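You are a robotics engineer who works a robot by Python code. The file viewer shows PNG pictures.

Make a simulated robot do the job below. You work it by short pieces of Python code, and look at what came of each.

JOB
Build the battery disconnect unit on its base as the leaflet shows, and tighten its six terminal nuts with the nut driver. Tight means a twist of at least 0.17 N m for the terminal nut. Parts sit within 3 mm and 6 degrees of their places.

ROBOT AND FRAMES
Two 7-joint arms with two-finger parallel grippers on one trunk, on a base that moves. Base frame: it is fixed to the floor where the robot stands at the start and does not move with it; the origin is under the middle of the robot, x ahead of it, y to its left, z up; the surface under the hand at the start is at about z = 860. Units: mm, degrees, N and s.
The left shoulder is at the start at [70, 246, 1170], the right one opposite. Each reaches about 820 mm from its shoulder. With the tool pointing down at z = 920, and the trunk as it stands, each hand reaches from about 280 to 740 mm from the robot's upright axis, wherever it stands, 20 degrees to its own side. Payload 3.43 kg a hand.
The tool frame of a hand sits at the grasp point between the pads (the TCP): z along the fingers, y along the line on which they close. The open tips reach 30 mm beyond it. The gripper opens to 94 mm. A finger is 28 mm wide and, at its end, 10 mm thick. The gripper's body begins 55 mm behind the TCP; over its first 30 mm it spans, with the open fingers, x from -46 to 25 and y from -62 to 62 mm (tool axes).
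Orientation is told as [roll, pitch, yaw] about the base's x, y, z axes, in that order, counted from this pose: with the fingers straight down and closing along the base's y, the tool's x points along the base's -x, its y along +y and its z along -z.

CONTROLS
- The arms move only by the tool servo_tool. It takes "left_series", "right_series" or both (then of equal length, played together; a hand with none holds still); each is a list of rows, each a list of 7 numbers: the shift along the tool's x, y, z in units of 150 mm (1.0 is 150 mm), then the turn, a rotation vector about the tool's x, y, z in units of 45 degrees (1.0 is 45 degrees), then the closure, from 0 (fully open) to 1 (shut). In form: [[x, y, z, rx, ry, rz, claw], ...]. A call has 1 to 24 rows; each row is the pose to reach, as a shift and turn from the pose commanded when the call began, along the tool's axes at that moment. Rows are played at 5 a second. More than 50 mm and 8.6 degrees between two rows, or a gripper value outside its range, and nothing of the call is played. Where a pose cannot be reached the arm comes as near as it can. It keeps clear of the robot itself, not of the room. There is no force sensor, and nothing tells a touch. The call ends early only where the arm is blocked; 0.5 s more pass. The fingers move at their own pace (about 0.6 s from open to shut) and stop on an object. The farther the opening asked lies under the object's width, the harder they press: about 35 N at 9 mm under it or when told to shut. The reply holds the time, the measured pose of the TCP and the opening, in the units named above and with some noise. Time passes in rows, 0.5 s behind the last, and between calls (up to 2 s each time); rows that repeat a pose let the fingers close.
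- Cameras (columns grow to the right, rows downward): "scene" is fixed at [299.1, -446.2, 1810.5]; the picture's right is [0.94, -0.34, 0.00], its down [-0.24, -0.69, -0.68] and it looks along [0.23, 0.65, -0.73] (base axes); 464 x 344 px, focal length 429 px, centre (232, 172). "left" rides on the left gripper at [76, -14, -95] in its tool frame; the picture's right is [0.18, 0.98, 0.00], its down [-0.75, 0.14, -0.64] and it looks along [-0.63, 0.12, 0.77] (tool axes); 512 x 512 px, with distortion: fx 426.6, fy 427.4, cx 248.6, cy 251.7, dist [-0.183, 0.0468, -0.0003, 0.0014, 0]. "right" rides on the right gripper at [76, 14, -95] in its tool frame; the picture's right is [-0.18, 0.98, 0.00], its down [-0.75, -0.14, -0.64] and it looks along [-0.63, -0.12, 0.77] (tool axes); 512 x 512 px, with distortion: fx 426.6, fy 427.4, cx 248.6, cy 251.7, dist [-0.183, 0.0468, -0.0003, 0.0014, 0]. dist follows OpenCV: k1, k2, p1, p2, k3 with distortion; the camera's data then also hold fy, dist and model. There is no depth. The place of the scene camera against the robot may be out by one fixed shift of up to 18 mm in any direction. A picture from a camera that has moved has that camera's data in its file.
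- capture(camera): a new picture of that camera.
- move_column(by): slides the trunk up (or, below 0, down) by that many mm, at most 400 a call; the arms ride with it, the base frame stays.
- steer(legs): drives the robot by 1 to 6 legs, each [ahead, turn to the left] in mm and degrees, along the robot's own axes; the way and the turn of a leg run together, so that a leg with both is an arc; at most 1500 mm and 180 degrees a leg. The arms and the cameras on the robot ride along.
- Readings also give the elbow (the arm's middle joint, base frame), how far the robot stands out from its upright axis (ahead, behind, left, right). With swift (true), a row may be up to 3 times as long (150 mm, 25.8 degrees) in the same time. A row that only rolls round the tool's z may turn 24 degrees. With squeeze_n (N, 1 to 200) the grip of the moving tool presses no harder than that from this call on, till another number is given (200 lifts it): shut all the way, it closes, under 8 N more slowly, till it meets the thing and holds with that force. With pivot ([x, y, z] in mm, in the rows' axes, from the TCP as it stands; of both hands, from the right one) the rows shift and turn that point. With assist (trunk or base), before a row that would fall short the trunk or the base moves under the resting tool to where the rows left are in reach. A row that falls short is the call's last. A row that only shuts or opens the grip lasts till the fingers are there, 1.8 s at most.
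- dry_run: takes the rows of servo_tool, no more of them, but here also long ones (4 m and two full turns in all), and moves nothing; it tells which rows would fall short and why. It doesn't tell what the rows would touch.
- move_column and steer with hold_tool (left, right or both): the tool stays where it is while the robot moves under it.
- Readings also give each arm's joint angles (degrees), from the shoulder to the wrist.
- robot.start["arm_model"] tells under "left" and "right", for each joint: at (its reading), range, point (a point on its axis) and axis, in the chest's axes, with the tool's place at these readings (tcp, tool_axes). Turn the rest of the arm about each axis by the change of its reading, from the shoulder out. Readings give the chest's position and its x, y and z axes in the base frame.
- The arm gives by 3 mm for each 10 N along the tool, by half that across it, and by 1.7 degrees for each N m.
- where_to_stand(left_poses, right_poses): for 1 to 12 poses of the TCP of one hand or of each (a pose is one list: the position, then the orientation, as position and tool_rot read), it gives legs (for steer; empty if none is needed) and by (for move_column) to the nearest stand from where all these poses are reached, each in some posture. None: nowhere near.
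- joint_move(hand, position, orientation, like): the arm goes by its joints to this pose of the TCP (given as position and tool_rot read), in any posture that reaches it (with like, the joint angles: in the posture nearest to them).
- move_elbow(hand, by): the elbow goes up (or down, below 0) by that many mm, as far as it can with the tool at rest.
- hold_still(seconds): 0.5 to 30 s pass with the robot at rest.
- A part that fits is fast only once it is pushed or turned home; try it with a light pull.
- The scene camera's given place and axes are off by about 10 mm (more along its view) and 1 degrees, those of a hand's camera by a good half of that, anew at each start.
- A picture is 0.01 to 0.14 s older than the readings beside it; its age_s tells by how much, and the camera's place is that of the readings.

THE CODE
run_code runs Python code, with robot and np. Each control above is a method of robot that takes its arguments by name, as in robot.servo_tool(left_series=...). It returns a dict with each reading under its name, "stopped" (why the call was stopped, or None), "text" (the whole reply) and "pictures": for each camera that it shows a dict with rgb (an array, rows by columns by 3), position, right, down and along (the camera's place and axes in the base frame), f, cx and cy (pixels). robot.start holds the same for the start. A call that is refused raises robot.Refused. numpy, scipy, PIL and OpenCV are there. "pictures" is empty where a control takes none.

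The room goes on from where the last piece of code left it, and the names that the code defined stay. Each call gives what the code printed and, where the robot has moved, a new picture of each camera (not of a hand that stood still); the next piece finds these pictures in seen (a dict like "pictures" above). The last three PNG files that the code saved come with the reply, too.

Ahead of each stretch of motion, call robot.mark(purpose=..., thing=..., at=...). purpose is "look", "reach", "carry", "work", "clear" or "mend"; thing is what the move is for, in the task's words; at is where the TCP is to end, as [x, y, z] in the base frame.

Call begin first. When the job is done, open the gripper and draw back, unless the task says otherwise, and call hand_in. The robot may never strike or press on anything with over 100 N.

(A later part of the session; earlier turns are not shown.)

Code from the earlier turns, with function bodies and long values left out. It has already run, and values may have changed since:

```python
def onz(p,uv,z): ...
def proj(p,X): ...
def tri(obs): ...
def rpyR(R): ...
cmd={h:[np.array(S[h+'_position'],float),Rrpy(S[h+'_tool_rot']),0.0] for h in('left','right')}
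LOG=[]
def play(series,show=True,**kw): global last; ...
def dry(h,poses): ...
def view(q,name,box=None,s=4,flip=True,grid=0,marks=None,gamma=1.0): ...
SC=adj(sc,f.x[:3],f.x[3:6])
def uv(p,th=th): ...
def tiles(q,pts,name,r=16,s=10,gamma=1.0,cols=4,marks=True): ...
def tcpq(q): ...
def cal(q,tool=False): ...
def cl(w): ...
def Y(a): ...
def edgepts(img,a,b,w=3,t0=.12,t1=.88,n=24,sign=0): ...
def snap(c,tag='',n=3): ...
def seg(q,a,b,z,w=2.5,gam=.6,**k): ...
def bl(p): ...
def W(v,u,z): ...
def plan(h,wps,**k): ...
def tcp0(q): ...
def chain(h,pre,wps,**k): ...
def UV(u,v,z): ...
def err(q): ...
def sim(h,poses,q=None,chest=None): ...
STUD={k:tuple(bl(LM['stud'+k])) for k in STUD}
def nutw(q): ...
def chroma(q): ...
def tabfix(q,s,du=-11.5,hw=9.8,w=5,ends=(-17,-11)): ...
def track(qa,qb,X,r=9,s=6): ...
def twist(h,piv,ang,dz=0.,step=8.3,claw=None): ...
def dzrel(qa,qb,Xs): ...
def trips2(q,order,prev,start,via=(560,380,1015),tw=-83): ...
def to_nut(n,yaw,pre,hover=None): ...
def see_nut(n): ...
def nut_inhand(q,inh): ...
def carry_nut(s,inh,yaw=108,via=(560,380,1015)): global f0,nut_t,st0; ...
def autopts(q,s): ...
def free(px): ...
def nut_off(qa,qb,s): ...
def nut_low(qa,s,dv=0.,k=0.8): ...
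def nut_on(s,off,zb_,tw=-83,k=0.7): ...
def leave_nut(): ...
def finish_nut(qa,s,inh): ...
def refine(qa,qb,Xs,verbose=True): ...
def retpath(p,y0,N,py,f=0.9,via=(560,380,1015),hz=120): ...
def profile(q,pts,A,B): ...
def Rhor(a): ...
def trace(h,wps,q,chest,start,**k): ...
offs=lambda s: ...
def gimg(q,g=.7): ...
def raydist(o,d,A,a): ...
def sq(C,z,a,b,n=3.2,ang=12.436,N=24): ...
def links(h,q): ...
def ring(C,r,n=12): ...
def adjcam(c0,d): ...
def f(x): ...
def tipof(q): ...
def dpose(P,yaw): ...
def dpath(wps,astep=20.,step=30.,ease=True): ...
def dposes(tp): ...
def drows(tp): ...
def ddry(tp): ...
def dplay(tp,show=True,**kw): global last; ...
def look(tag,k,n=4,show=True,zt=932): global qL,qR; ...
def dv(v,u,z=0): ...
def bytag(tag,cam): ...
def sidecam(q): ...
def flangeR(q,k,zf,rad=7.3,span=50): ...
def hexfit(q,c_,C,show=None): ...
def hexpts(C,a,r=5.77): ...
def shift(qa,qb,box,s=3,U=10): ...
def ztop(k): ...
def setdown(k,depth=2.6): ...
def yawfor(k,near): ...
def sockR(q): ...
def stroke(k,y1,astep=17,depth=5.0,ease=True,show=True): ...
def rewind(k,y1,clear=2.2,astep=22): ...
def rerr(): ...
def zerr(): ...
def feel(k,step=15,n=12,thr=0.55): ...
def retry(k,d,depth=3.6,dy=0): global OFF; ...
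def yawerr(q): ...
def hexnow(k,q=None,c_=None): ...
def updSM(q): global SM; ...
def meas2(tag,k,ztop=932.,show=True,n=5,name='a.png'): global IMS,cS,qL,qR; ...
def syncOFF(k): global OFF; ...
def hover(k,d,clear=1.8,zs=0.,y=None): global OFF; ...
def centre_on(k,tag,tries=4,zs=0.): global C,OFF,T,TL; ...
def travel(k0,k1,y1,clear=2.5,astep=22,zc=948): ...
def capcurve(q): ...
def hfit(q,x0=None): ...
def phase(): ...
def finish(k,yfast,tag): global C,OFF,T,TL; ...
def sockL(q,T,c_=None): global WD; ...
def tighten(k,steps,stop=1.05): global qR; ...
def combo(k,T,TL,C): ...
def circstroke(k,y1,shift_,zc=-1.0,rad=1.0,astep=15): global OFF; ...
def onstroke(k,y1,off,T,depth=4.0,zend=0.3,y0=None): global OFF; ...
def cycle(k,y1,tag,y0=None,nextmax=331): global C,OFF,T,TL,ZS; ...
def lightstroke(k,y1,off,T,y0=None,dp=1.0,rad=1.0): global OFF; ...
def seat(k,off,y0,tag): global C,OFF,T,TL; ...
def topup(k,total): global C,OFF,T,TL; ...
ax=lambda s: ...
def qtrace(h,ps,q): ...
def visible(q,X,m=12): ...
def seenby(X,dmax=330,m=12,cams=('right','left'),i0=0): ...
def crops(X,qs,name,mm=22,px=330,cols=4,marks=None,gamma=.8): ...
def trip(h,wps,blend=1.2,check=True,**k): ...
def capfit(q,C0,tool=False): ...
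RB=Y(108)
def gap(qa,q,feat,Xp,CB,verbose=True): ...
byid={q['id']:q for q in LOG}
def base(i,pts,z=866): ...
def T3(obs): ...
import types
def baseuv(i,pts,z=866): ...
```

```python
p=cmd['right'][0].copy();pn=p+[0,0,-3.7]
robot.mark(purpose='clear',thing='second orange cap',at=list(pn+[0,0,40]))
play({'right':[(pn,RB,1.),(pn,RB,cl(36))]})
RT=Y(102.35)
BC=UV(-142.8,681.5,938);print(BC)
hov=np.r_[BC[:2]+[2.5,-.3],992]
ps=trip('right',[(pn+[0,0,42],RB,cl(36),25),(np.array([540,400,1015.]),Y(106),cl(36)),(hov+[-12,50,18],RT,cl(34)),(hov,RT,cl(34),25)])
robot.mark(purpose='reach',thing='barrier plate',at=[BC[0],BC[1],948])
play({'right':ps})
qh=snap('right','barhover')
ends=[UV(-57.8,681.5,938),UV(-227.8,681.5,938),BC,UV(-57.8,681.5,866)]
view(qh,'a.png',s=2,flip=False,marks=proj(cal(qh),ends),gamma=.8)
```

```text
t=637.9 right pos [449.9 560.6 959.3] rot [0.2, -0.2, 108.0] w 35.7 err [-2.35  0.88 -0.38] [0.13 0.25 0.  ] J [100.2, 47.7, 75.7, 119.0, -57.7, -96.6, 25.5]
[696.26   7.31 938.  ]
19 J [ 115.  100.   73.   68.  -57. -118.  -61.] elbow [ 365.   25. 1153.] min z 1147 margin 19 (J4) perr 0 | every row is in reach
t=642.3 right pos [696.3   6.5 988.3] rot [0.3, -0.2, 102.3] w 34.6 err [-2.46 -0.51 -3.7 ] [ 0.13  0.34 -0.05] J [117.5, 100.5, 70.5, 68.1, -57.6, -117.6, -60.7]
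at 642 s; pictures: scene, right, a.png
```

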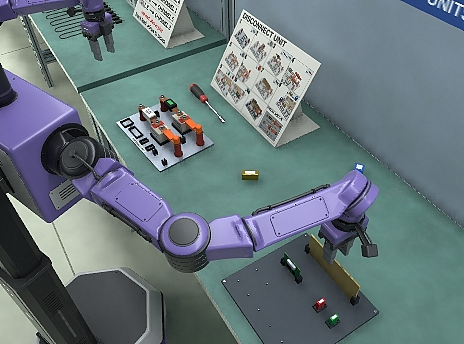

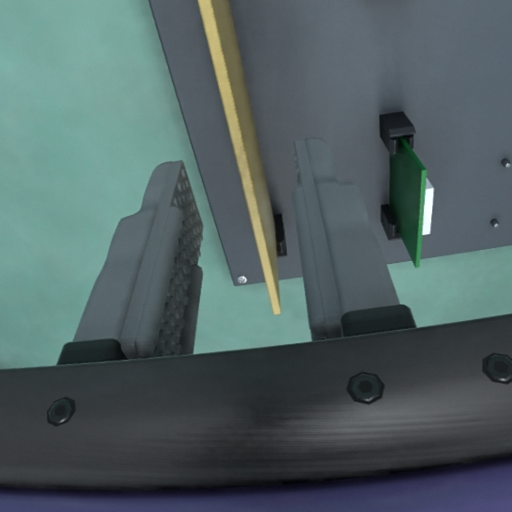

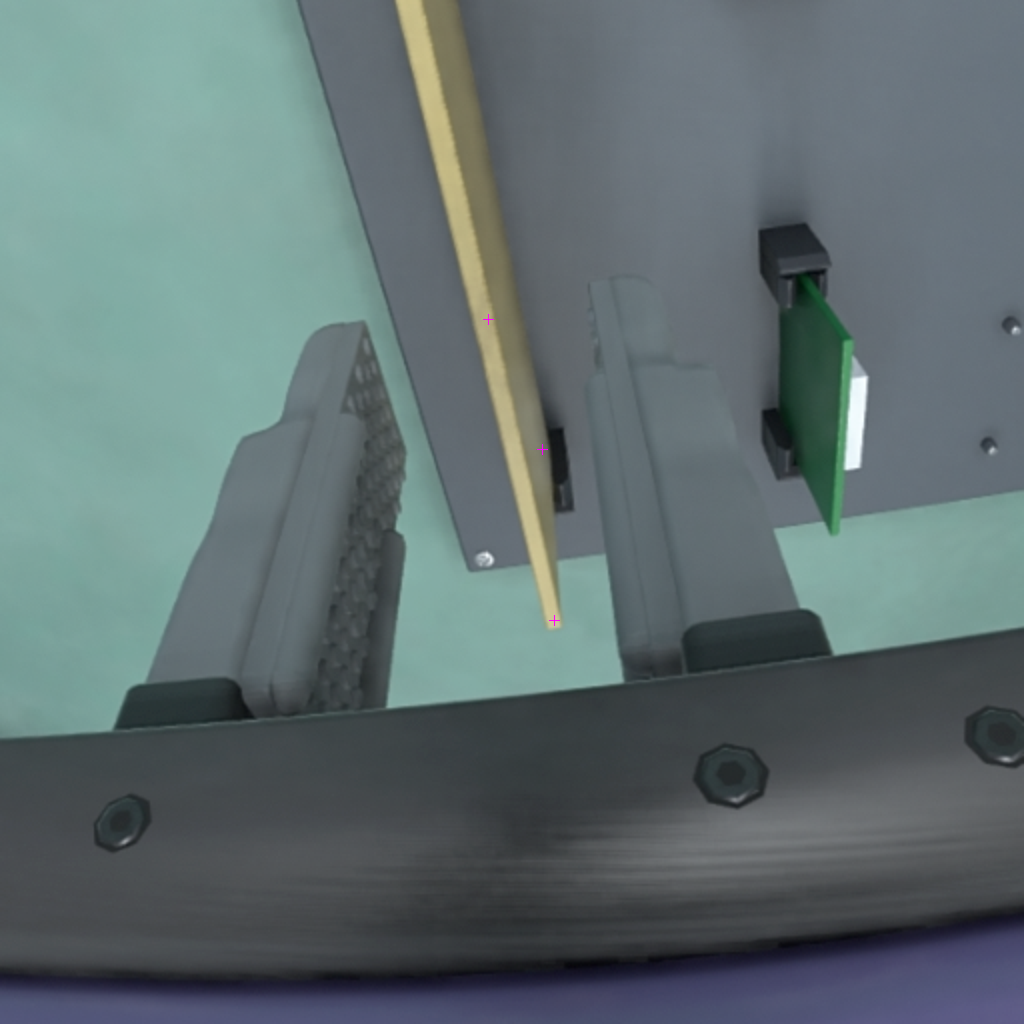

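```python
view(qh,'a.png',(255,200,305,325),s=8,flip=False,grid=10,gamma=.7)
view(qh,'b.png',(180,0,280,130),s=7,flip=False,grid=10,gamma=.9)
for z in (936,938,940,942):
    l=seg(qh,(198.5,2),(273.5,312),z,w=2.5,gam=1,t0=.02,t1=.95,n=60);r_=seg(qh,(212,2),(279.5,300),z,w=2.5,gam=1,t0=.02,t1=.6,n=60)
    print(z,uv(np.r_[l[0],0]),l[1],uv(np.r_[r_[0],0]),r_[1],'end',uv(onz(cal(qh),(277.2,314),z)))
```

```text
936 [-147.36  684.59] 102.95891705137801 [-168.19  680.94] 102.86211593103528 end [-52.42 681.83]
938 [-148.31  684.33] 102.95891705137802 [-168.86  680.73] 102.86211593103529 end [-54.67 681.61]
940 [-149.27  684.08] 102.95891705137802 [-169.53  680.52] 102.86211593103526 end [-56.93 681.39]
942 [-150.23  683.82] 102.95891705137802 [-170.2   680.31] 102.86211593103528 end [-59.19 681.17]
at 642 s; pictures: a.png, b.png
```

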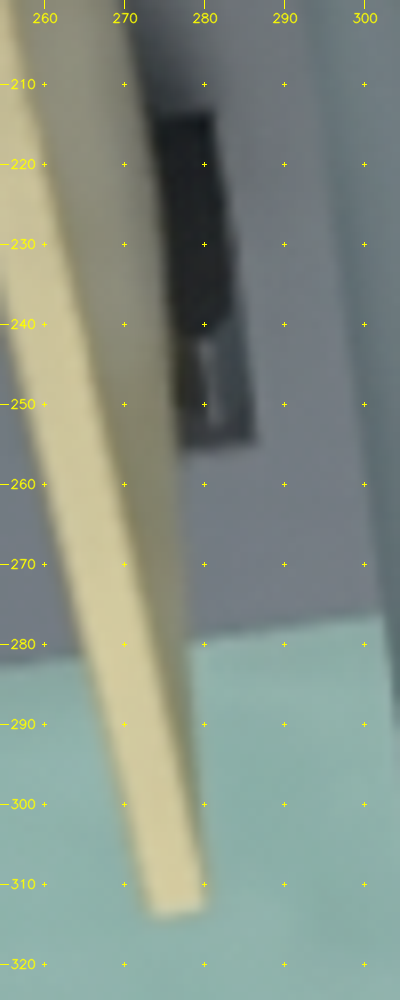

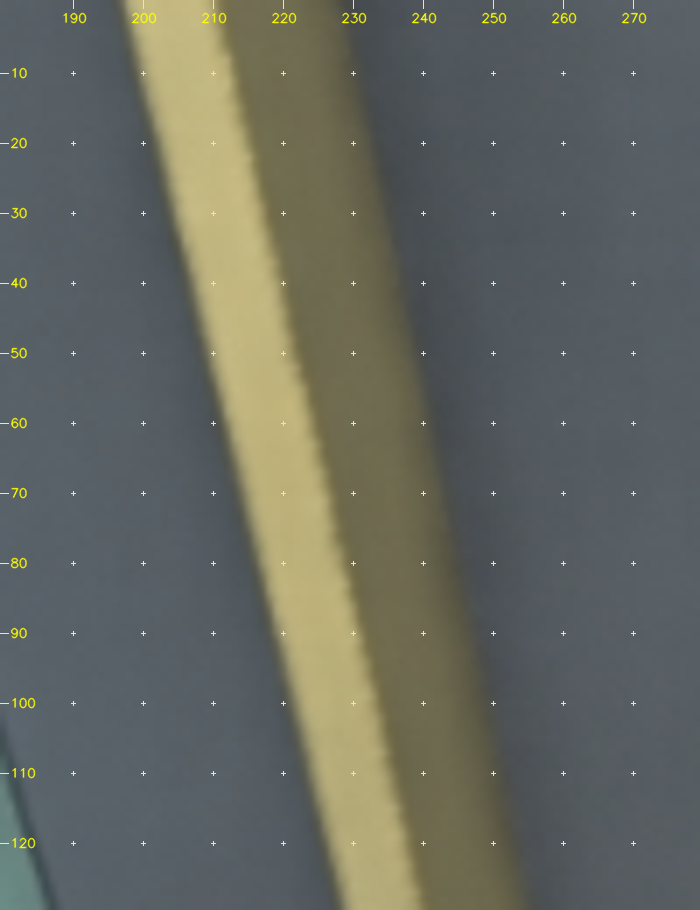

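```python
RT=Y(102.95);BC=UV(-143.3,682.05,941)
t,R=tcpq(qh);print(err(qh),rpyR(R))
tg=np.r_[BC[:2],951]-err(qh);tg[:2]-=(R[:,2]*20)[:2];tg[2]-=.7
ps=trip('right',[(np.r_[tg[:2],972],RT,cl(28),16),(tg,RT,cl(20),11)],blend=.5)
play({'right':ps})
qo=snap('right','baropen');t,R=tcpq(qo)
def barfit(q,z=941):
    c_=cal(q);out=[]
    for dvv in (2,-2):
        a=proj(c_,UV(-190,682.4+dvv,z));b=proj(c_,UV(-105,681.7+dvv,z));out.append(seg(q,a,b,z,w=4,gam=1,t0=0,t1=1,n=50))
    return out
o=barfit(qo);print([(uv(np.r_[c,0]),a) for c,a in o]);print('tcp',uv(t),t[2],rpyR(R))
view(qo,'a.png',s=2,flip=False,marks=proj(cal(qo),[UV(-190,682.4,941),UV(-105,681.7,941),UV(-58.3,681.3,941)]),gamma=.8)
```

```text
[-2.93 -0.68 -2.84] [  0.36  -0.19 102.25]
4 J [ 116.  100.   65.   67.  -60. -108.  -66.] elbow [ 365.   25. 1151.] min z 1151 margin 47 (J2) perr 0 | every row is in reach
t=643.6 right pos [696.8   7.3 951. ] rot [0.4, -0.2, 103.2] w 19.7 err [-3.17 -0.28 -2.14] [0.1  0.43 0.25] J [115.9, 100.4, 64.8, 67.6, -59.5, -108.3, -66.3]
[(array([-157.01,  684.18]), 103.28752551280975), (array([-158.24,  680.66]), 102.66505772728249)]
tcp [-142.92  681.94] 950.6185170761242 [  0.49  -0.19 103.13]
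at 644 s; pictures: scene, right, a.png
```

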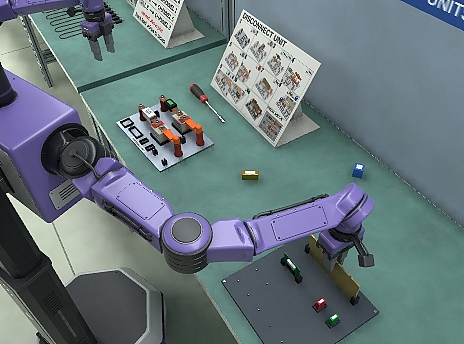

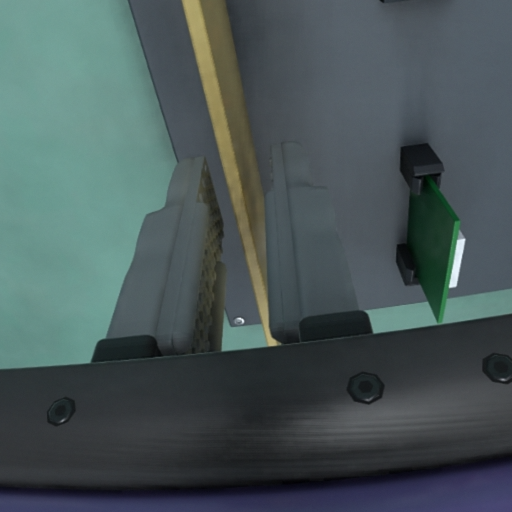

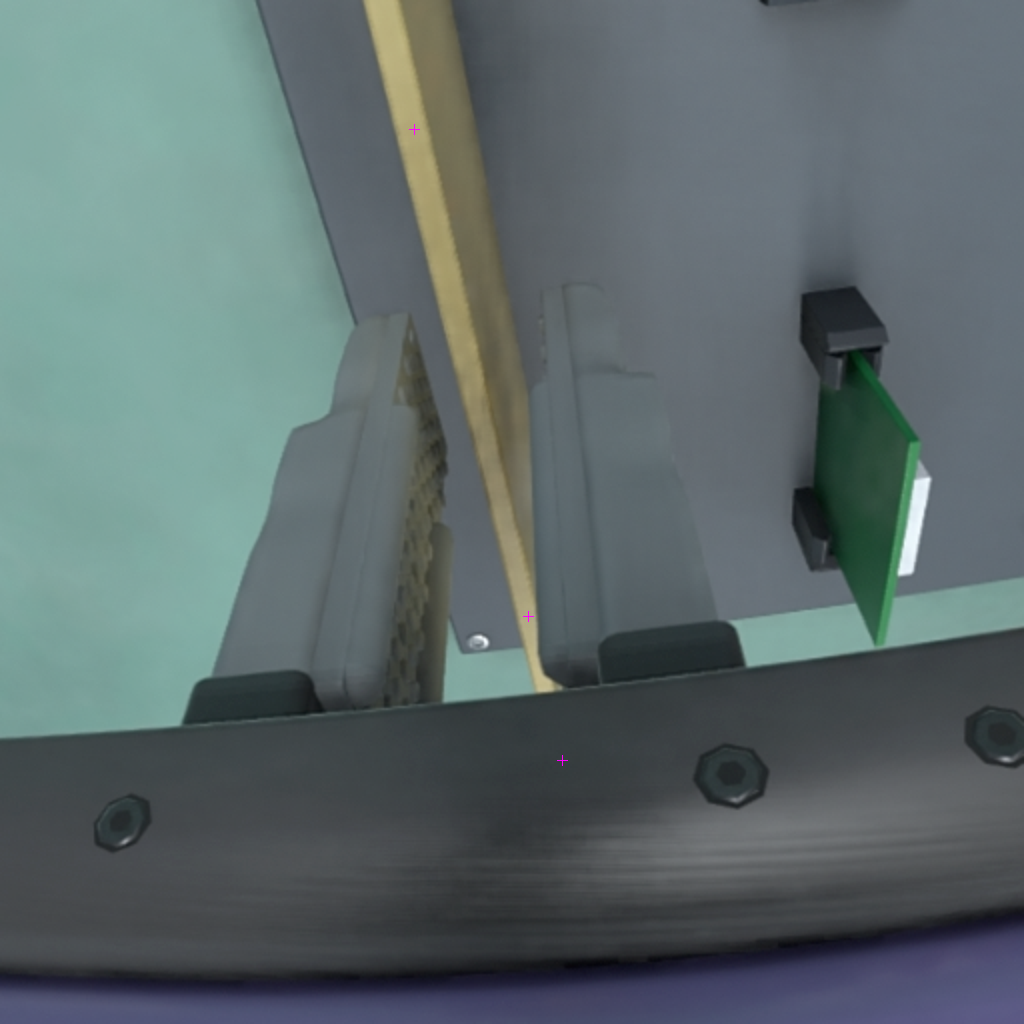

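```python
play({'right':[(cmd['right'][0],RT,1.)]})
qg=snap('right','bargrip');t,R=tcpq(qg)
print('shift',uv(t)-uv(tcpq(qo)[0]),t[2]-tcpq(qo)[0][2])
def bartool(q,zt):
    out=[]
    c_=cal(q,True)
    for yy in (-2,2):
        a=proj(c_,np.array([58,yy,zt]));b=proj(c_,np.array([22,yy,zt]))
        P=edgepts(q['rgb'].astype(float),a,b,w=3.5,t0=0,t1=1,n=40);X=onz(c_,P,zt);k=np.polyfit(X[:,0],X[:,1],1);out.append((round(np.polyval(k,40),2),round(np.degrees(k[0]),2)))
    return out
BT=(BC-t)@R;print(BT,bartool(qg,BT[2]))
view(qg,'a.png',s=2,flip=False,gamma=.8)
```

```text
t=644.1 right pos [697.    7.4 950.7] rot [0.5, -0.2, 103.2] w 3.4 err [-2.97 -0.18 -2.44] [0.08 0.53 0.25] J [115.9, 100.3, 64.8, 67.5, -59.5, -108.2, -66.3]
shift [0.08 0.43] -0.03260183048098497
[0.49 0.24 9.59] [(-2.13, -0.02), (1.68, -0.09)]
at 644 s; pictures: scene, right, a.png
```

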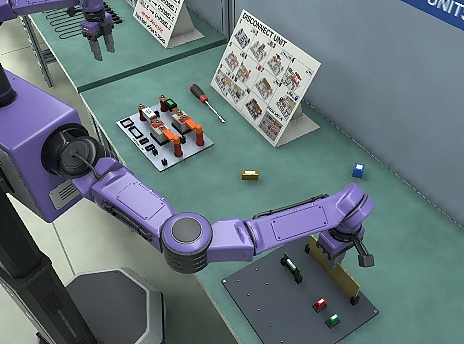

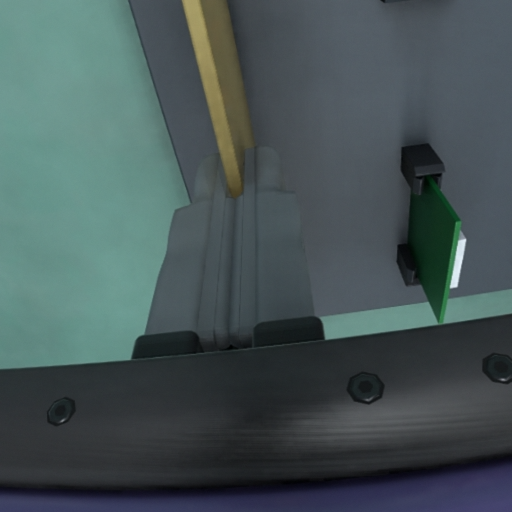

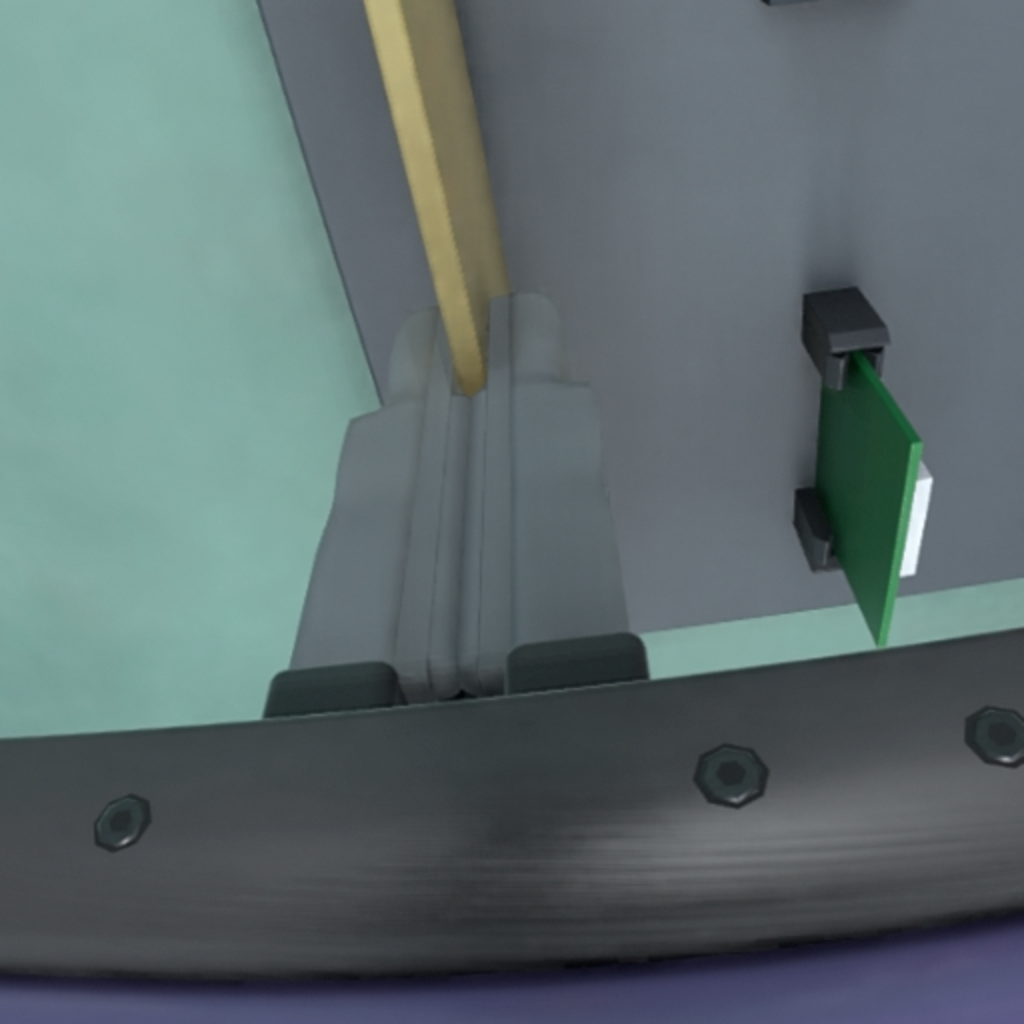

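```python
BB=((BC-[0,0,75])-t)@R;BB[1]=-.2;print(BB)
Bax=np.array([0,0,1.])@R  # world up in the tool
p=cmd['right'][0].copy()
GC=W(642.8,515.25,866)
hov=np.r_[GC[:2]+[2.6,-.3]-(RB@BB)[:2],992]
robot.mark(purpose='carry',thing='barrier plate',at=[GC[0],GC[1],951])
ps=plan('right',[(p+[0,0,34],RT,1.,12)],ease=True)
ps=chain('right',[],[(p+[0,0,34],RT,1.,13),(p+[-5,25,85],RT,1.),(np.array([560,400,1056.]),Y(106),1.),(np.r_[hov[:2],1056],RB,1.),(np.r_[hov[:2],1030],RB,1.,22),(hov,RB,1.,18)],blend=.7)
print(len(ps),sim('right',ps)[1],dry('right',ps))
for x in ps: print(np.round(bl(x[0]),1),np.round(x[0],1))
```

```text
[ 0.73 -0.2  84.58]
Traceback (most recent call last):
  File "code248", line 8, in <module>
    ps=chain('right',[],[(p+[0,0,34],RT,1.,13),(p+[-5,25,85],RT,1.),(np.array([560,400,1056.]),Y(106),1.),(np.r_[hov[:2],1056],RB,1.),(np.r_[hov[:2],1030],RB,1.,22),(hov,RB,1.,18)],blend=.7)
  File "code41", line 3, in chain
    save=list(cmd[h]);cmd[h]=list(pre[-1])
                                  ~~~^^^^
IndexError: list index out of range
at 644 s; pictures: none, as the robot has not moved
```

```python
ps=trip('right',[(p+[0,0,40],RT,1.,13),(p+[-5,25,88],RT,1.),(np.array([560,400,1056.]),Y(106),1.),(np.r_[hov[:2],1058],RB,1.),(np.r_[hov[:2],1030],RB,1.,22),(hov,RB,1.,18)],blend=.7)
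for x in ps: print(np.round(bl(x[0]),1),np.round(x[0],1))
```

```text
26 J [ 101.   23.   79.   92.  -50. -100.   24.] elbow [ 492.  357. 1219.] min z 1151 margin 26 (J4) perr 0 | every row is in reach
[ 668.1 -209.1] [700.    7.6 959.5]
[ 668.1 -209.1] [700.    7.6 972.2]
[ 668.1 -209. ] [699.9   7.7 985. ]
[ 669.  -201.2] [ 698.4   15.3 1007.2]
[ 670.3 -178.7] [ 692.7   37.2 1034.6]
[ 669.4 -141.9] [ 680.5   71.9 1042.7]
[ 667.9 -100.9] [ 666.4  110.4 1044.3]
[666.3 -60. ] [ 652.3  148.9 1045.8]
[664.8 -19. ] [ 638.1  187.3 1047.4]
[663.2  21.9] [ 624.   225.8 1049. ]
[661.7  62.9] [ 609.9  264.2 1050.5]
[660.1 103.8] [ 595.7  302.7 1052.1]
[658.6 144.7] [ 581.6  341.2 1053.6]
[657.  185.7] [ 567.5  379.6 1055.1]
[655.5 226.7] [ 553.4  418.1 1056.1]
[654.  267.6] [ 539.3  456.6 1056.4]
[652.5 308.6] [ 525.2  495.1 1056.7]
[651.  349.6] [ 511.1  533.6 1056.9]
[649.5 390.6] [ 497.   572.2 1057.2]
[648.  431.5] [ 483.   610.7 1057.5]
[646.5 472.5] [ 468.9  649.2 1057.7]
[645.3 506. ] [ 457.4  680.6 1054. ]
[645.  514.9] [ 454.3  689.  1037.5]
[645.  514.9] [ 454.3  689.  1018.4]
[645.  514.9] [ 454.3  689.  1000.8]
[645.  514.9] [454.3 689.  992. ]
at 644 s; pictures: scene
```

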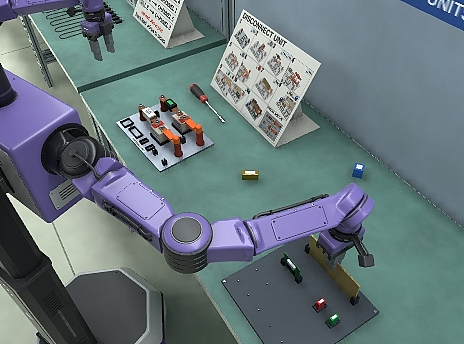

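```python
ps=trip('right',[(p+[0,0,40],RT,1.,14),(p+[-5,25,88],RT,1.),(np.array([560,400,1056.]),Y(106),1.,47),(np.r_[hov[:2],1058],RB,1.,47),(np.r_[hov[:2],1030],RB,1.,24),(hov,RB,1.,19)],blend=.7)
play({'right':ps})
qa3=snap('right','barabove');t,R=tcpq(qa3)
print(bartool(qa3,BT[2]),rpyR(R))
for s_ in (85,-85):
    X=t+R@(BB+[s_,0,0]);print(bl(X),X[2])
view(qa3,'a.png',s=2,flip=False,gamma=.8)
```

```text
24 J [ 101.   23.   79.   92.  -50. -100.   24.] elbow [ 492.  357. 1219.] min z 1151 margin 26 (J4) perr 0 | every row is in reach
t=649.5 right pos [452.  688.9 991.6] rot [0.4, -0.4, 107.7] w 3.4 err [-2.3 -0.1 -0.4] [ 0.26  0.5  -0.3 ] J [98.8, 22.9, 81.3, 91.8, -50.2, -101.5, 25.4]
[(-2.33, -0.2), (1.54, 0.11)] [  0.37  -0.36 107.73]
[642.16 430.97] 906.1289393228577
[642.97 600.97] 907.194086880522
at 649 s; pictures: scene, right, a.png
```

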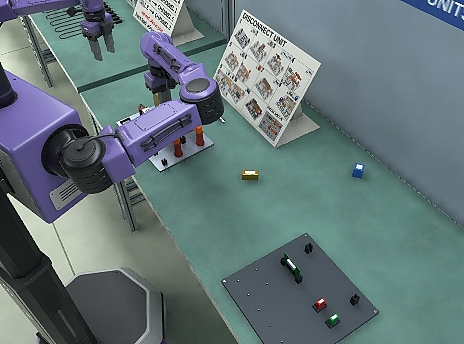

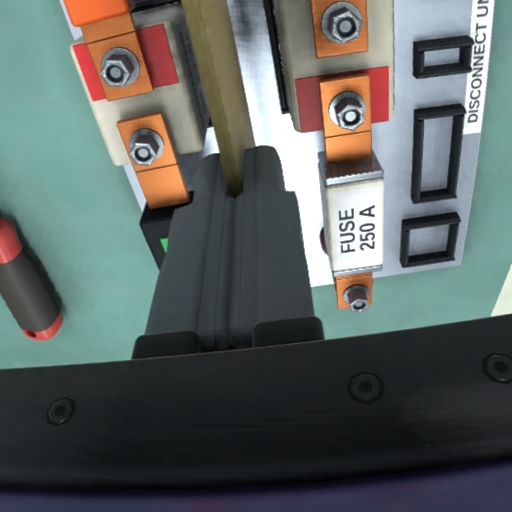

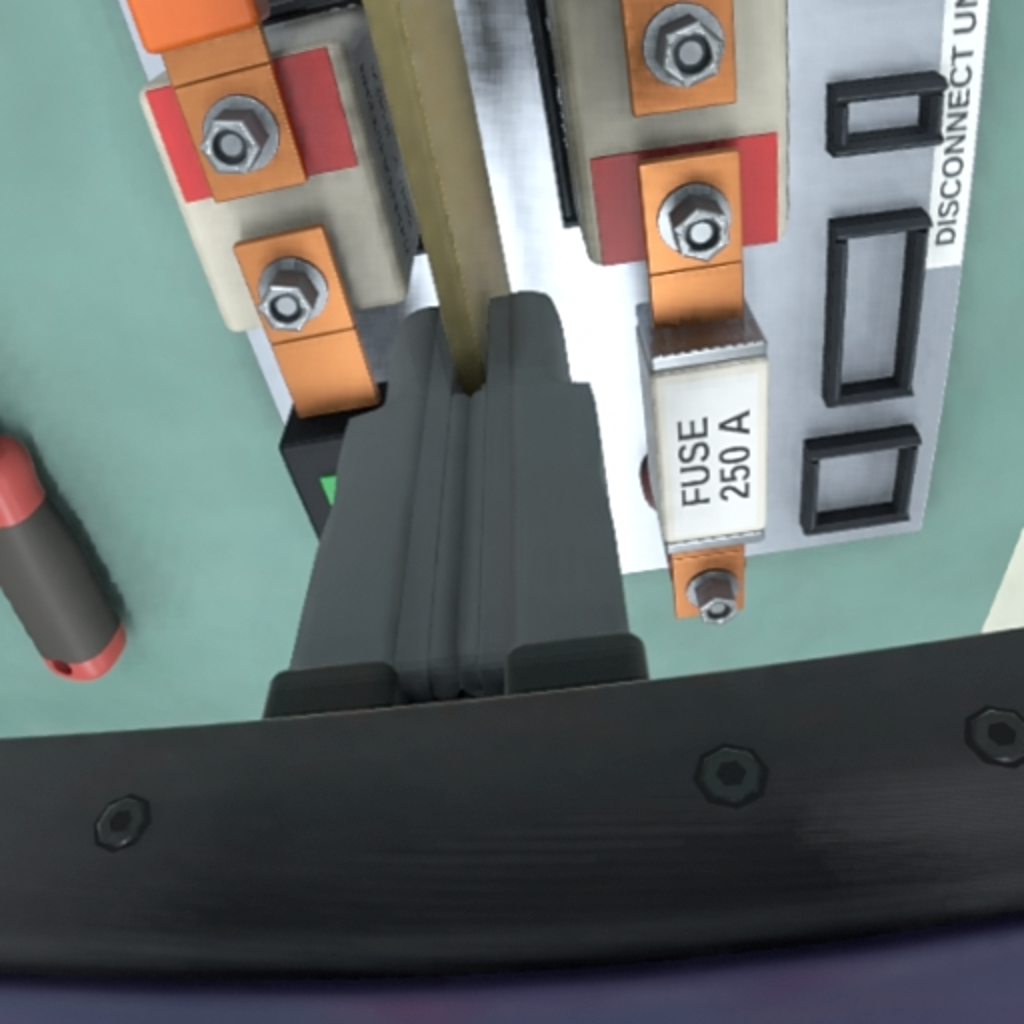

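```python
print(STUD)
ca=cal(qa3)
pts={k:proj(ca,np.r_[v[:2],928.3]) if len(v)==3 else proj(ca,W(v[0],v[1],928.3)) for k,v in STUD.items()};print(pts)
tiles(qa3,[p for p in pts.values() if 0<p[0]<512 and 0<p[1]<340],'a.png',r=18,s=9,cols=3)
```

```text
{'BL': (684.874294238891, 620.2577076888922), 'BM': (684.469494397211, 512.1048023093352), 'BR': (684.5270160898416, 478.58995644802656), 'FL': (600.592811941187, 620.2965841432764), 'FM': (600.5723064194885, 512.6493436166115), 'FR': (600.6272286527009, 478.5781755448354)}
{'BL': array([207.59, 324.28]), 'BM': array([142.87, 152.57]), 'BR': array([114.21,  73.33]), 'FL': array([358.51, 304.54]), 'FM': array([350.97, 116.8 ]), 'FR': array([344.47,  26.78])}
at 649 s; pictures: a.png
```

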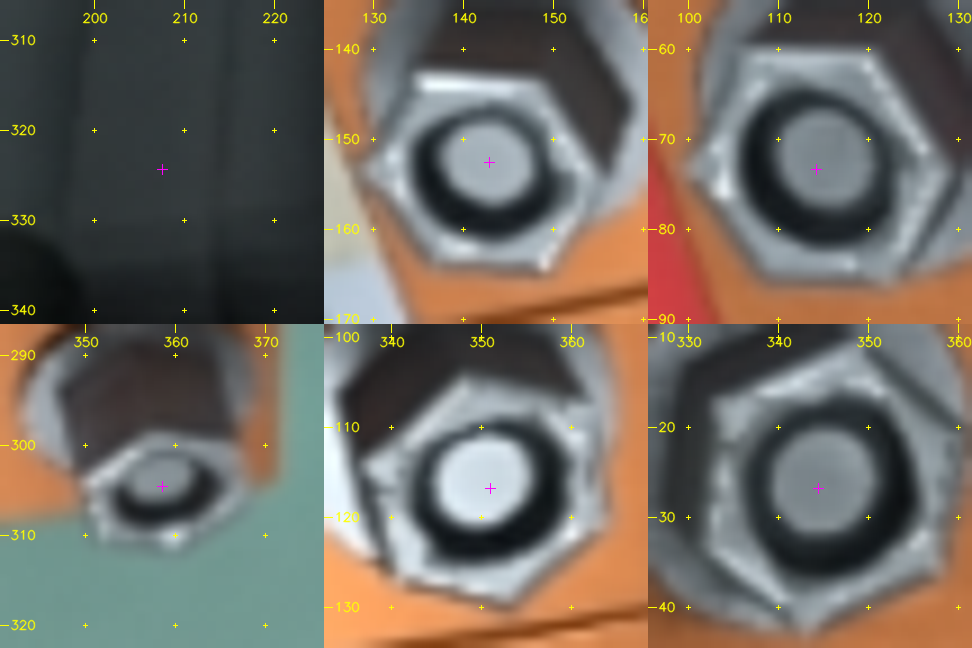

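```python
RBb=Y(108.3)
p=cmd['right'][0]+dv(.1,-.7,0)
play({'right':[(p+[0,0,-z],RBb,1.) for z in (4,9,13,17,21,26)]})
def barpose(tag):
    q=snap('right',tag);t,R=tcpq(q)
    print(bartool(q,BT[2]),rpyR(R),[(np.round(bl(X),2),X[2].round(2)) for X in (t+R@(BB+[85,0,0]),t+R@(BB-[85,0,0]))],'err',bl(err(q)),err(q)[2].round(2));return q
qb3=barpose('barin')
```

```text
t=651.0 right pos [451.8 689.4 964.8] rot [0.5, -0.5, 108.3] w 3.4 err [-2.81  1.03 -1.2 ] [0.32 0.63 0.  ] J [96.6, 23.0, 79.8, 92.1, -53.7, -98.3, 23.8]
[(-2.29, -0.03), (1.6, -0.46)] [  0.43  -0.41 108.25] [(array([642.94, 430.09]), 879.7), (array([642.2 , 600.09]), 880.91)] err [-2.08  1.03] -1.11
at 651 s; pictures: scene, right
```

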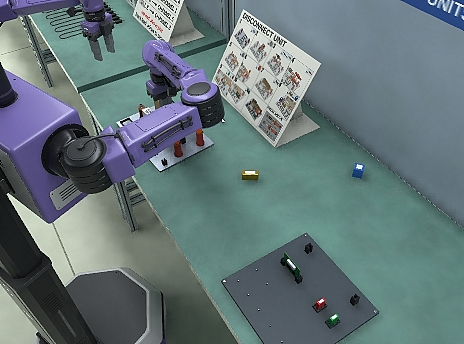

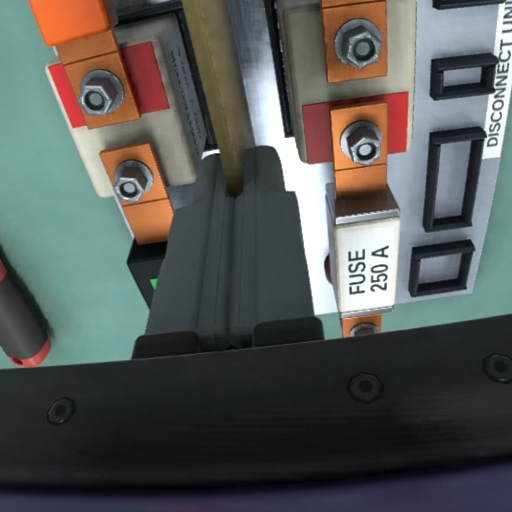

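```python
robot.mark(purpose='work',thing='barrier plate',at=[GC[0],GC[1],951])
p=cmd['right'][0].copy()
play({'right':[(p+[0,0,-z],RBb,1.) for z in (4,9,13,16.5,19,20.5)]})
qc3=barpose('barpress')
```

```text
t=652.4 right pos [450.6 689.2 950.7] rot [0.2, -0.2, 108.3] w 3.4 err [-4.01  0.83  5.2 ] [0.13 0.25 0.  ] J [94.4, 22.6, 79.9, 91.5, -56.2, -97.5, 23.5]
[(-2.35, 0.27), (1.74, -0.33)] [  0.16  -0.22 108.26] [(array([642.47, 430.49]), 865.35), (array([641.69, 600.49]), 866.02)] err [-2.97  1.7 ] 4.77
at 652 s; pictures: scene, right
```

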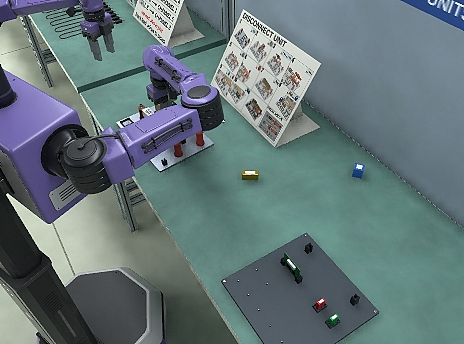

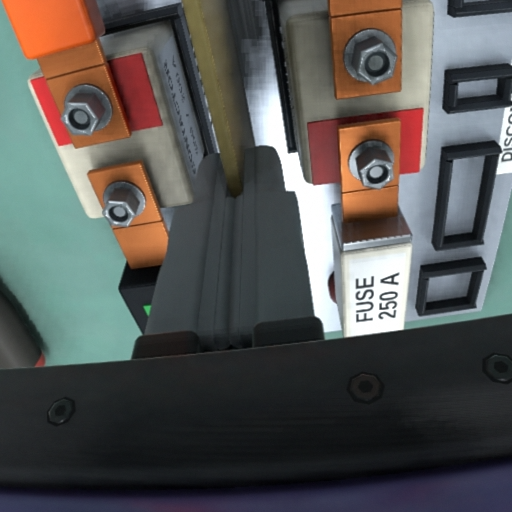

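```python
p=cmd['right'][0].copy()
play({'right':[(p+[0,0,z],RBb,1.) for z in (4,7.5,10)]})
qd3=barpose('barpull')
d=np.abs(qd3['rgb'].astype(float)-qc3['rgb']).mean(2);print(d[:330].mean())
view(qc3,'a.png',(150,0,330,220),s=3,flip=False,gamma=.7);view(qd3,'b.png',(150,0,330,220),s=3,flip=False,gamma=.7)
```

```text
t=653.4 right pos [452.3 688.9 954.2] rot [0.2, -0.5, 108.2] w 3.4 err [-2.31  0.53 -1.3 ] [ 0.41  0.35 -0.1 ] J [95.1, 23.1, 79.9, 92.1, -55.5, -97.4, 23.5]
[(-2.26, 0.24), (1.7, -0.53)] [  0.3   -0.54 108.23] [(array([642.75, 430.05]), 869.2), (array([642.06, 600.04]), 870.81)] err [-2.43  0.79] -0.91
19.14774502840909
at 653 s; pictures: scene, right, a.png, b.png
```

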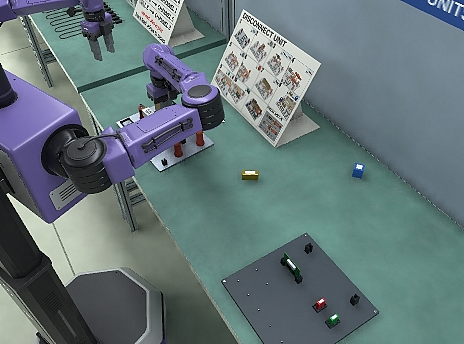

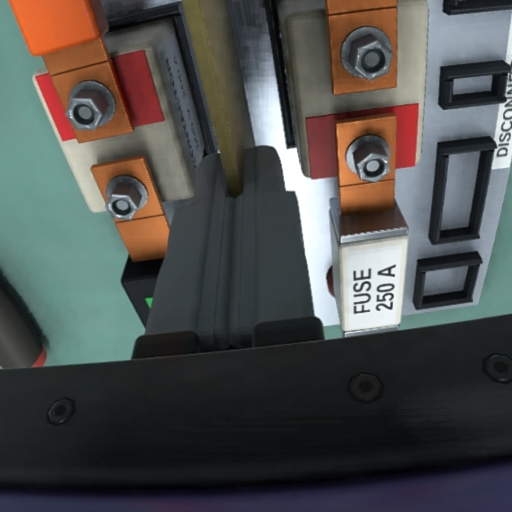

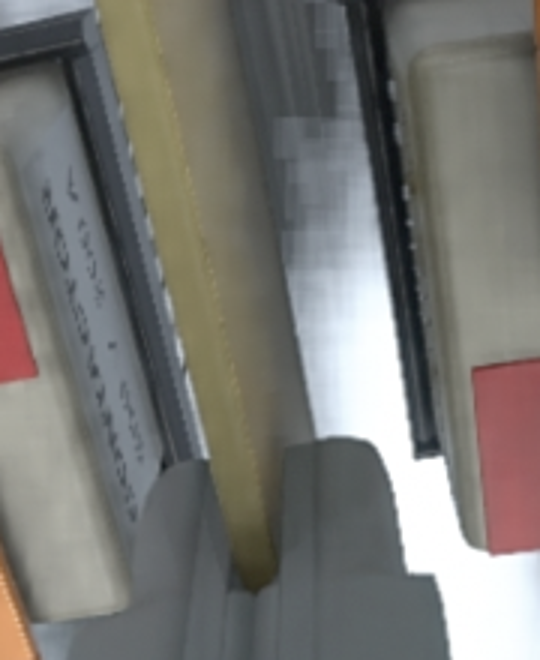

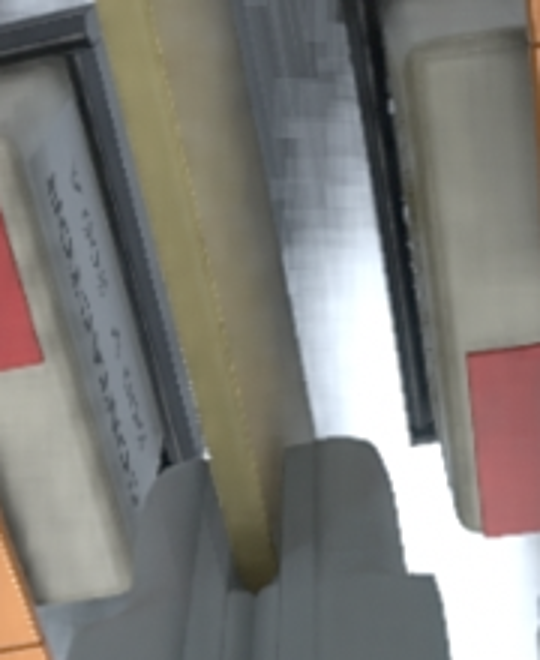

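```python
for q in LOG[:60]:
    if 'cmd' in q and q['cam']!='scene': print(q['id'],q['cam'][0],q['tag'],np.round(tcp0(q)[0],1),np.round(err(q),1),q['w'])
```

```text
3 l leaf1 [ 600.6  620.3 1089.5] [ 0.6  0.3 -0.5] 94.1
4 l leaf2 [ 588.   623.7 1136.4] [ 2.2 -1.6 -1. ] 94.1
6 l park0 [ 401.4  419.5 1129.2] [ 1.4 -0.5 -0.8] 94.1
7 r standA [ 678.6  402.9 1151.1] [-0.4 -0.4  0.3] 94.2
8 l standA [ 124.9 1015.1 1128.6] [-0.4  0.9  0.4] 94.1
9 r c1hover [ 630.3  302.9 1020.8] [-1.2  0.4  0.8] 84.7
10 r c1open [631.5 300.4 909.4] [-1.3  0.9 -0.6] 62.2
11 r c1grip [631.2 299.3 911.1] [-1.6 -0.2  1.1] 43.4
12 r c1overbase [ 497.8  685.4 1035.7] [-2.2 -0.6  0.7] 43.5
13 r c1above [497.  684.8 934.2] [-0.4  1.9 -0.8] 43.5
14 r c1pressed [498.2 682.6 919.3] [0.1 0.6 7.3] 43.5
15 r c1pull [497.9 682.3 923.1] [-0.1  0.3  0.6] 43.5
16 r c1pressed2 [498.  683.1 919.1] [-0.   0.9 11.6] 43.5
17 r c1pull2 [497.7 683.3 918.8] [-0.3  1.2 -2.2] 43.5
18 r c1pull3 [497.7 683.2 921.3] [-0.3  1.1 -1.5] 43.5
19 r baseview [ 481.6  587.8 1066.2] [-0.4  0.1  1.2] 93.4
20 r c2hover [ 796.2   57.9 1002.3] [-0.3  1.  -2.7] 75.0
21 r c2open [788.3  70.7 910.9] [-1.   0.9 -1.1] 62.0
22 r c2grip [788.4  70.6 910.9] [-1.   0.9 -1.1] 43.4
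23 r c2above [416.6 656.5 934.5] [-1.3 -0.6 -1.5] 43.7
24 r c2seated [417.9 657.4 918.9] [-0.7 -0.5  3.9] 43.7
25 r fusehover [489.7 193.1 982. ] [-1.6 -0.8 -3. ] 56.5
26 r fuseopen [499.2 194.  895.4] [ 0.4 -0.8 -1.6] 44.7
27 r fusegrip [498.2 194.8 895.3] [-0.6 -0.  -1.7] 25.0
28 r fuseabove [395.  722.  962.7] [-1.5 -1.3 -0.2] 25.0
29 r fuseseated [397.  723.3 941.6] [-0.6 -1.   1.3] 25.0
31 r preshunt [792.8 325.8 987.9] [ 0.8 -1.2 -2.1] 51.4
32 r shunthover [922.4 415.2 989.8] [ 0.5 -1.  -0.1] 51.4
33 l standB [ 252.5 1102.2 1131. ] [-0.4 -0.5 -0.3] 94.1
35 r shuntopen [944.1 432.1 893.8] [ 2.   1.4 -1.6] 44.2
36 r shuntgrip [943.9 432.  893.7] [ 1.9  1.4 -1.8] 27.4
37 r shuntabove [477.3 750.9 965.4] [ 1.8 -0.7  1.3] 27.1
38 r shuntseated [476.7 751.5 943.3] [ 2.3 -0.1  2.1] 27.1
39 r bar2hover [760.6 420.3 984.2] [ 1.2  2.2 -0.8] 44.1
40 r bar2open [763.9 418.3 892.2] [-0.4  1.  -1.3] 38.4
41 r bar2grip [763.8 418.5 892. ] [-0.5  1.2 -1.5] 21.9
42 r bar2above [517.3 625.5 965.9] [0.4 1.  0.9] 21.9
43 r bar2seated [517.5 625.1 945.7] [0.6 0.3 2.7] 21.9
44 r prebar1 [606.9 486.  981.5] [ 0.8  1.4 -0.5] 42.1
45 r bar1hover [467.8 390.5 982.1] [0.3 1.7 0.1] 42.1
46 r bar1open [468.6 392.1 893.7] [ 0.2  1.2 -0. ] 38.3
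47 r bar1grip [468.3 392.6 894. ] [-0.1  1.7  0.3] 22.1
48 r bar1above [439.8 602.  965.4] [ 3.4  1.9 -1.1] 22.1
49 r bar1above2 [439.8 602.  965.4] [ 3.4  1.9 -1.1] 22.1
50 r bar1above3 [436.5 600.8 962.8] [ 2.1  1.4 -0.2] 22.1
51 r bar1seated [435.9 601.  947.5] [1.1 1.4 2. ] 22.1
52 r tray [489.7  27.5 998.6] [-0.3  2.5 -1.4] 92.0
53 r n3open [560.5  77.  899.4] [ 0.8  2.2 -1.4] 19.7
54 r n3grip [560.1  75.8 899.1] [ 0.6  2.  -1.7] 12.8
55 r n3grip2 [560.1  75.7 899.1] [ 0.6  1.9 -1.7] 12.8
56 r n3open2 [559.3  74.7 901.2] [-0.2  0.9 -1.8] 17.8
57 r n3grip3 [559.2  75.1 901.4] [-0.4  1.3 -1.6] 9.2
58 r nutFRhover [422.9 641.7 984.2] [0.2 2.  1.6] 9.1
59 r nutFRlow [425.1 640.2 964. ] [ 1.8  1.3 -0. ] 9.1
at 653 s; pictures: none, as the robot has not moved
```

```python
view(byid[3],'a.png',s=2.4,flip=True,gamma=1.2);view(byid[4],'b.png',s=2.4,flip=True,gamma=1.2)
```

```text
at 653 s; pictures: a.png, b.png
```

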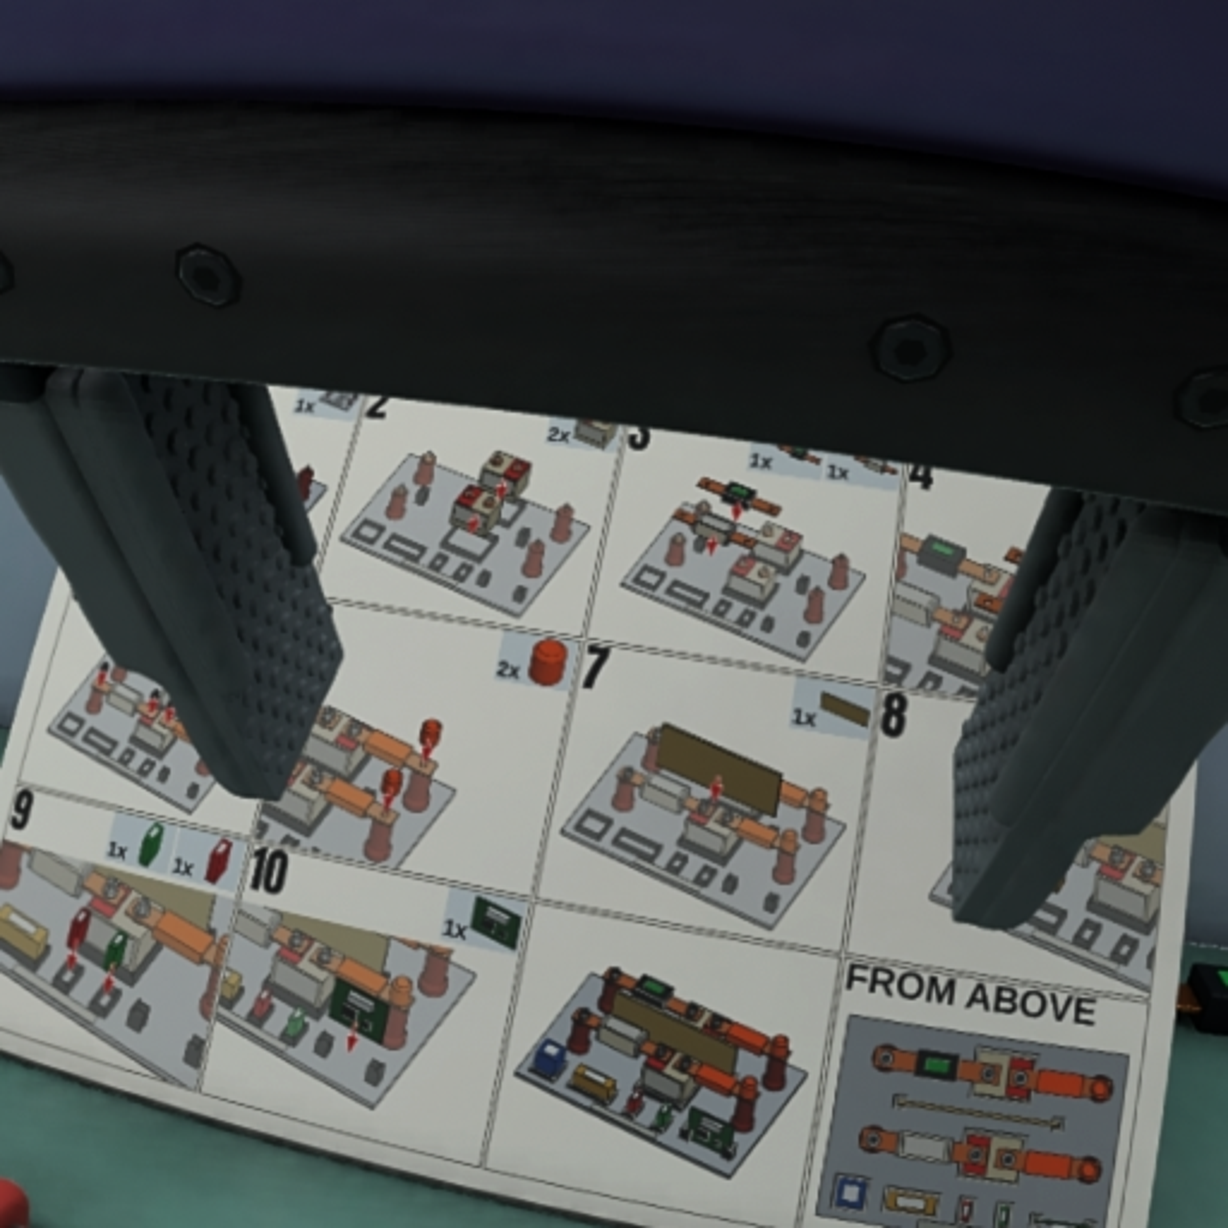

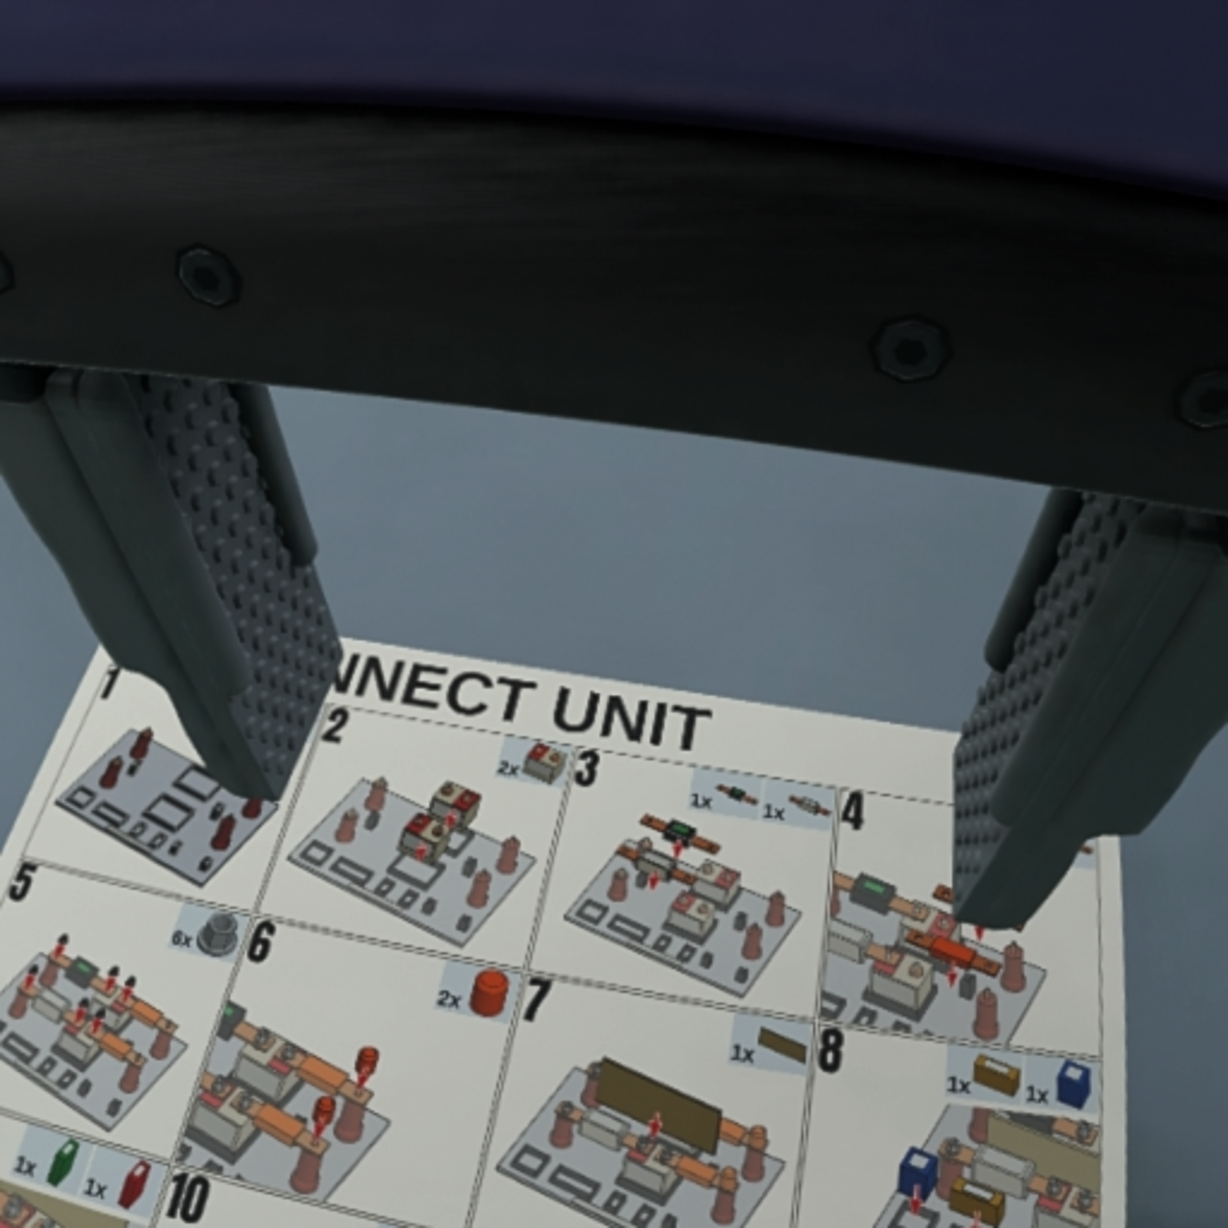

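```python
robot.mark(purpose='work',thing='barrier plate',at=[GC[0],GC[1],951])
p=cmd['right'][0]+dv(.3,.1,0);z0=p[2]-4.0   # aim at which the barrier just stands on the base
P=lambda z:(np.r_[p[:2],z0+z],RBb,1.)
play({'right':[P(z) for z in (11,20,26,27,25,20,13,6,0,-5,-9,-11)]})
qe3=barpose('barpress2')
```

```text
t=656.1 right pos [451.5 689.6 948.6] rot [0.0, -0.3, 108.3] w 3.4 err [-3.37  1.04  8.1 ] [0.28 0.09 0.  ] J [95.5, 22.4, 78.9, 91.3, -55.6, -96.7, 22.9]
[(-2.41, 0.42), (1.64, -0.56)] [ -0.    -0.3  108.28] [(array([643.28, 430.9 ]), 865.28), (array([642.45, 600.89]), 866.17)] err [-2.72  1.89] 9.81
at 656 s; pictures: scene, right
```

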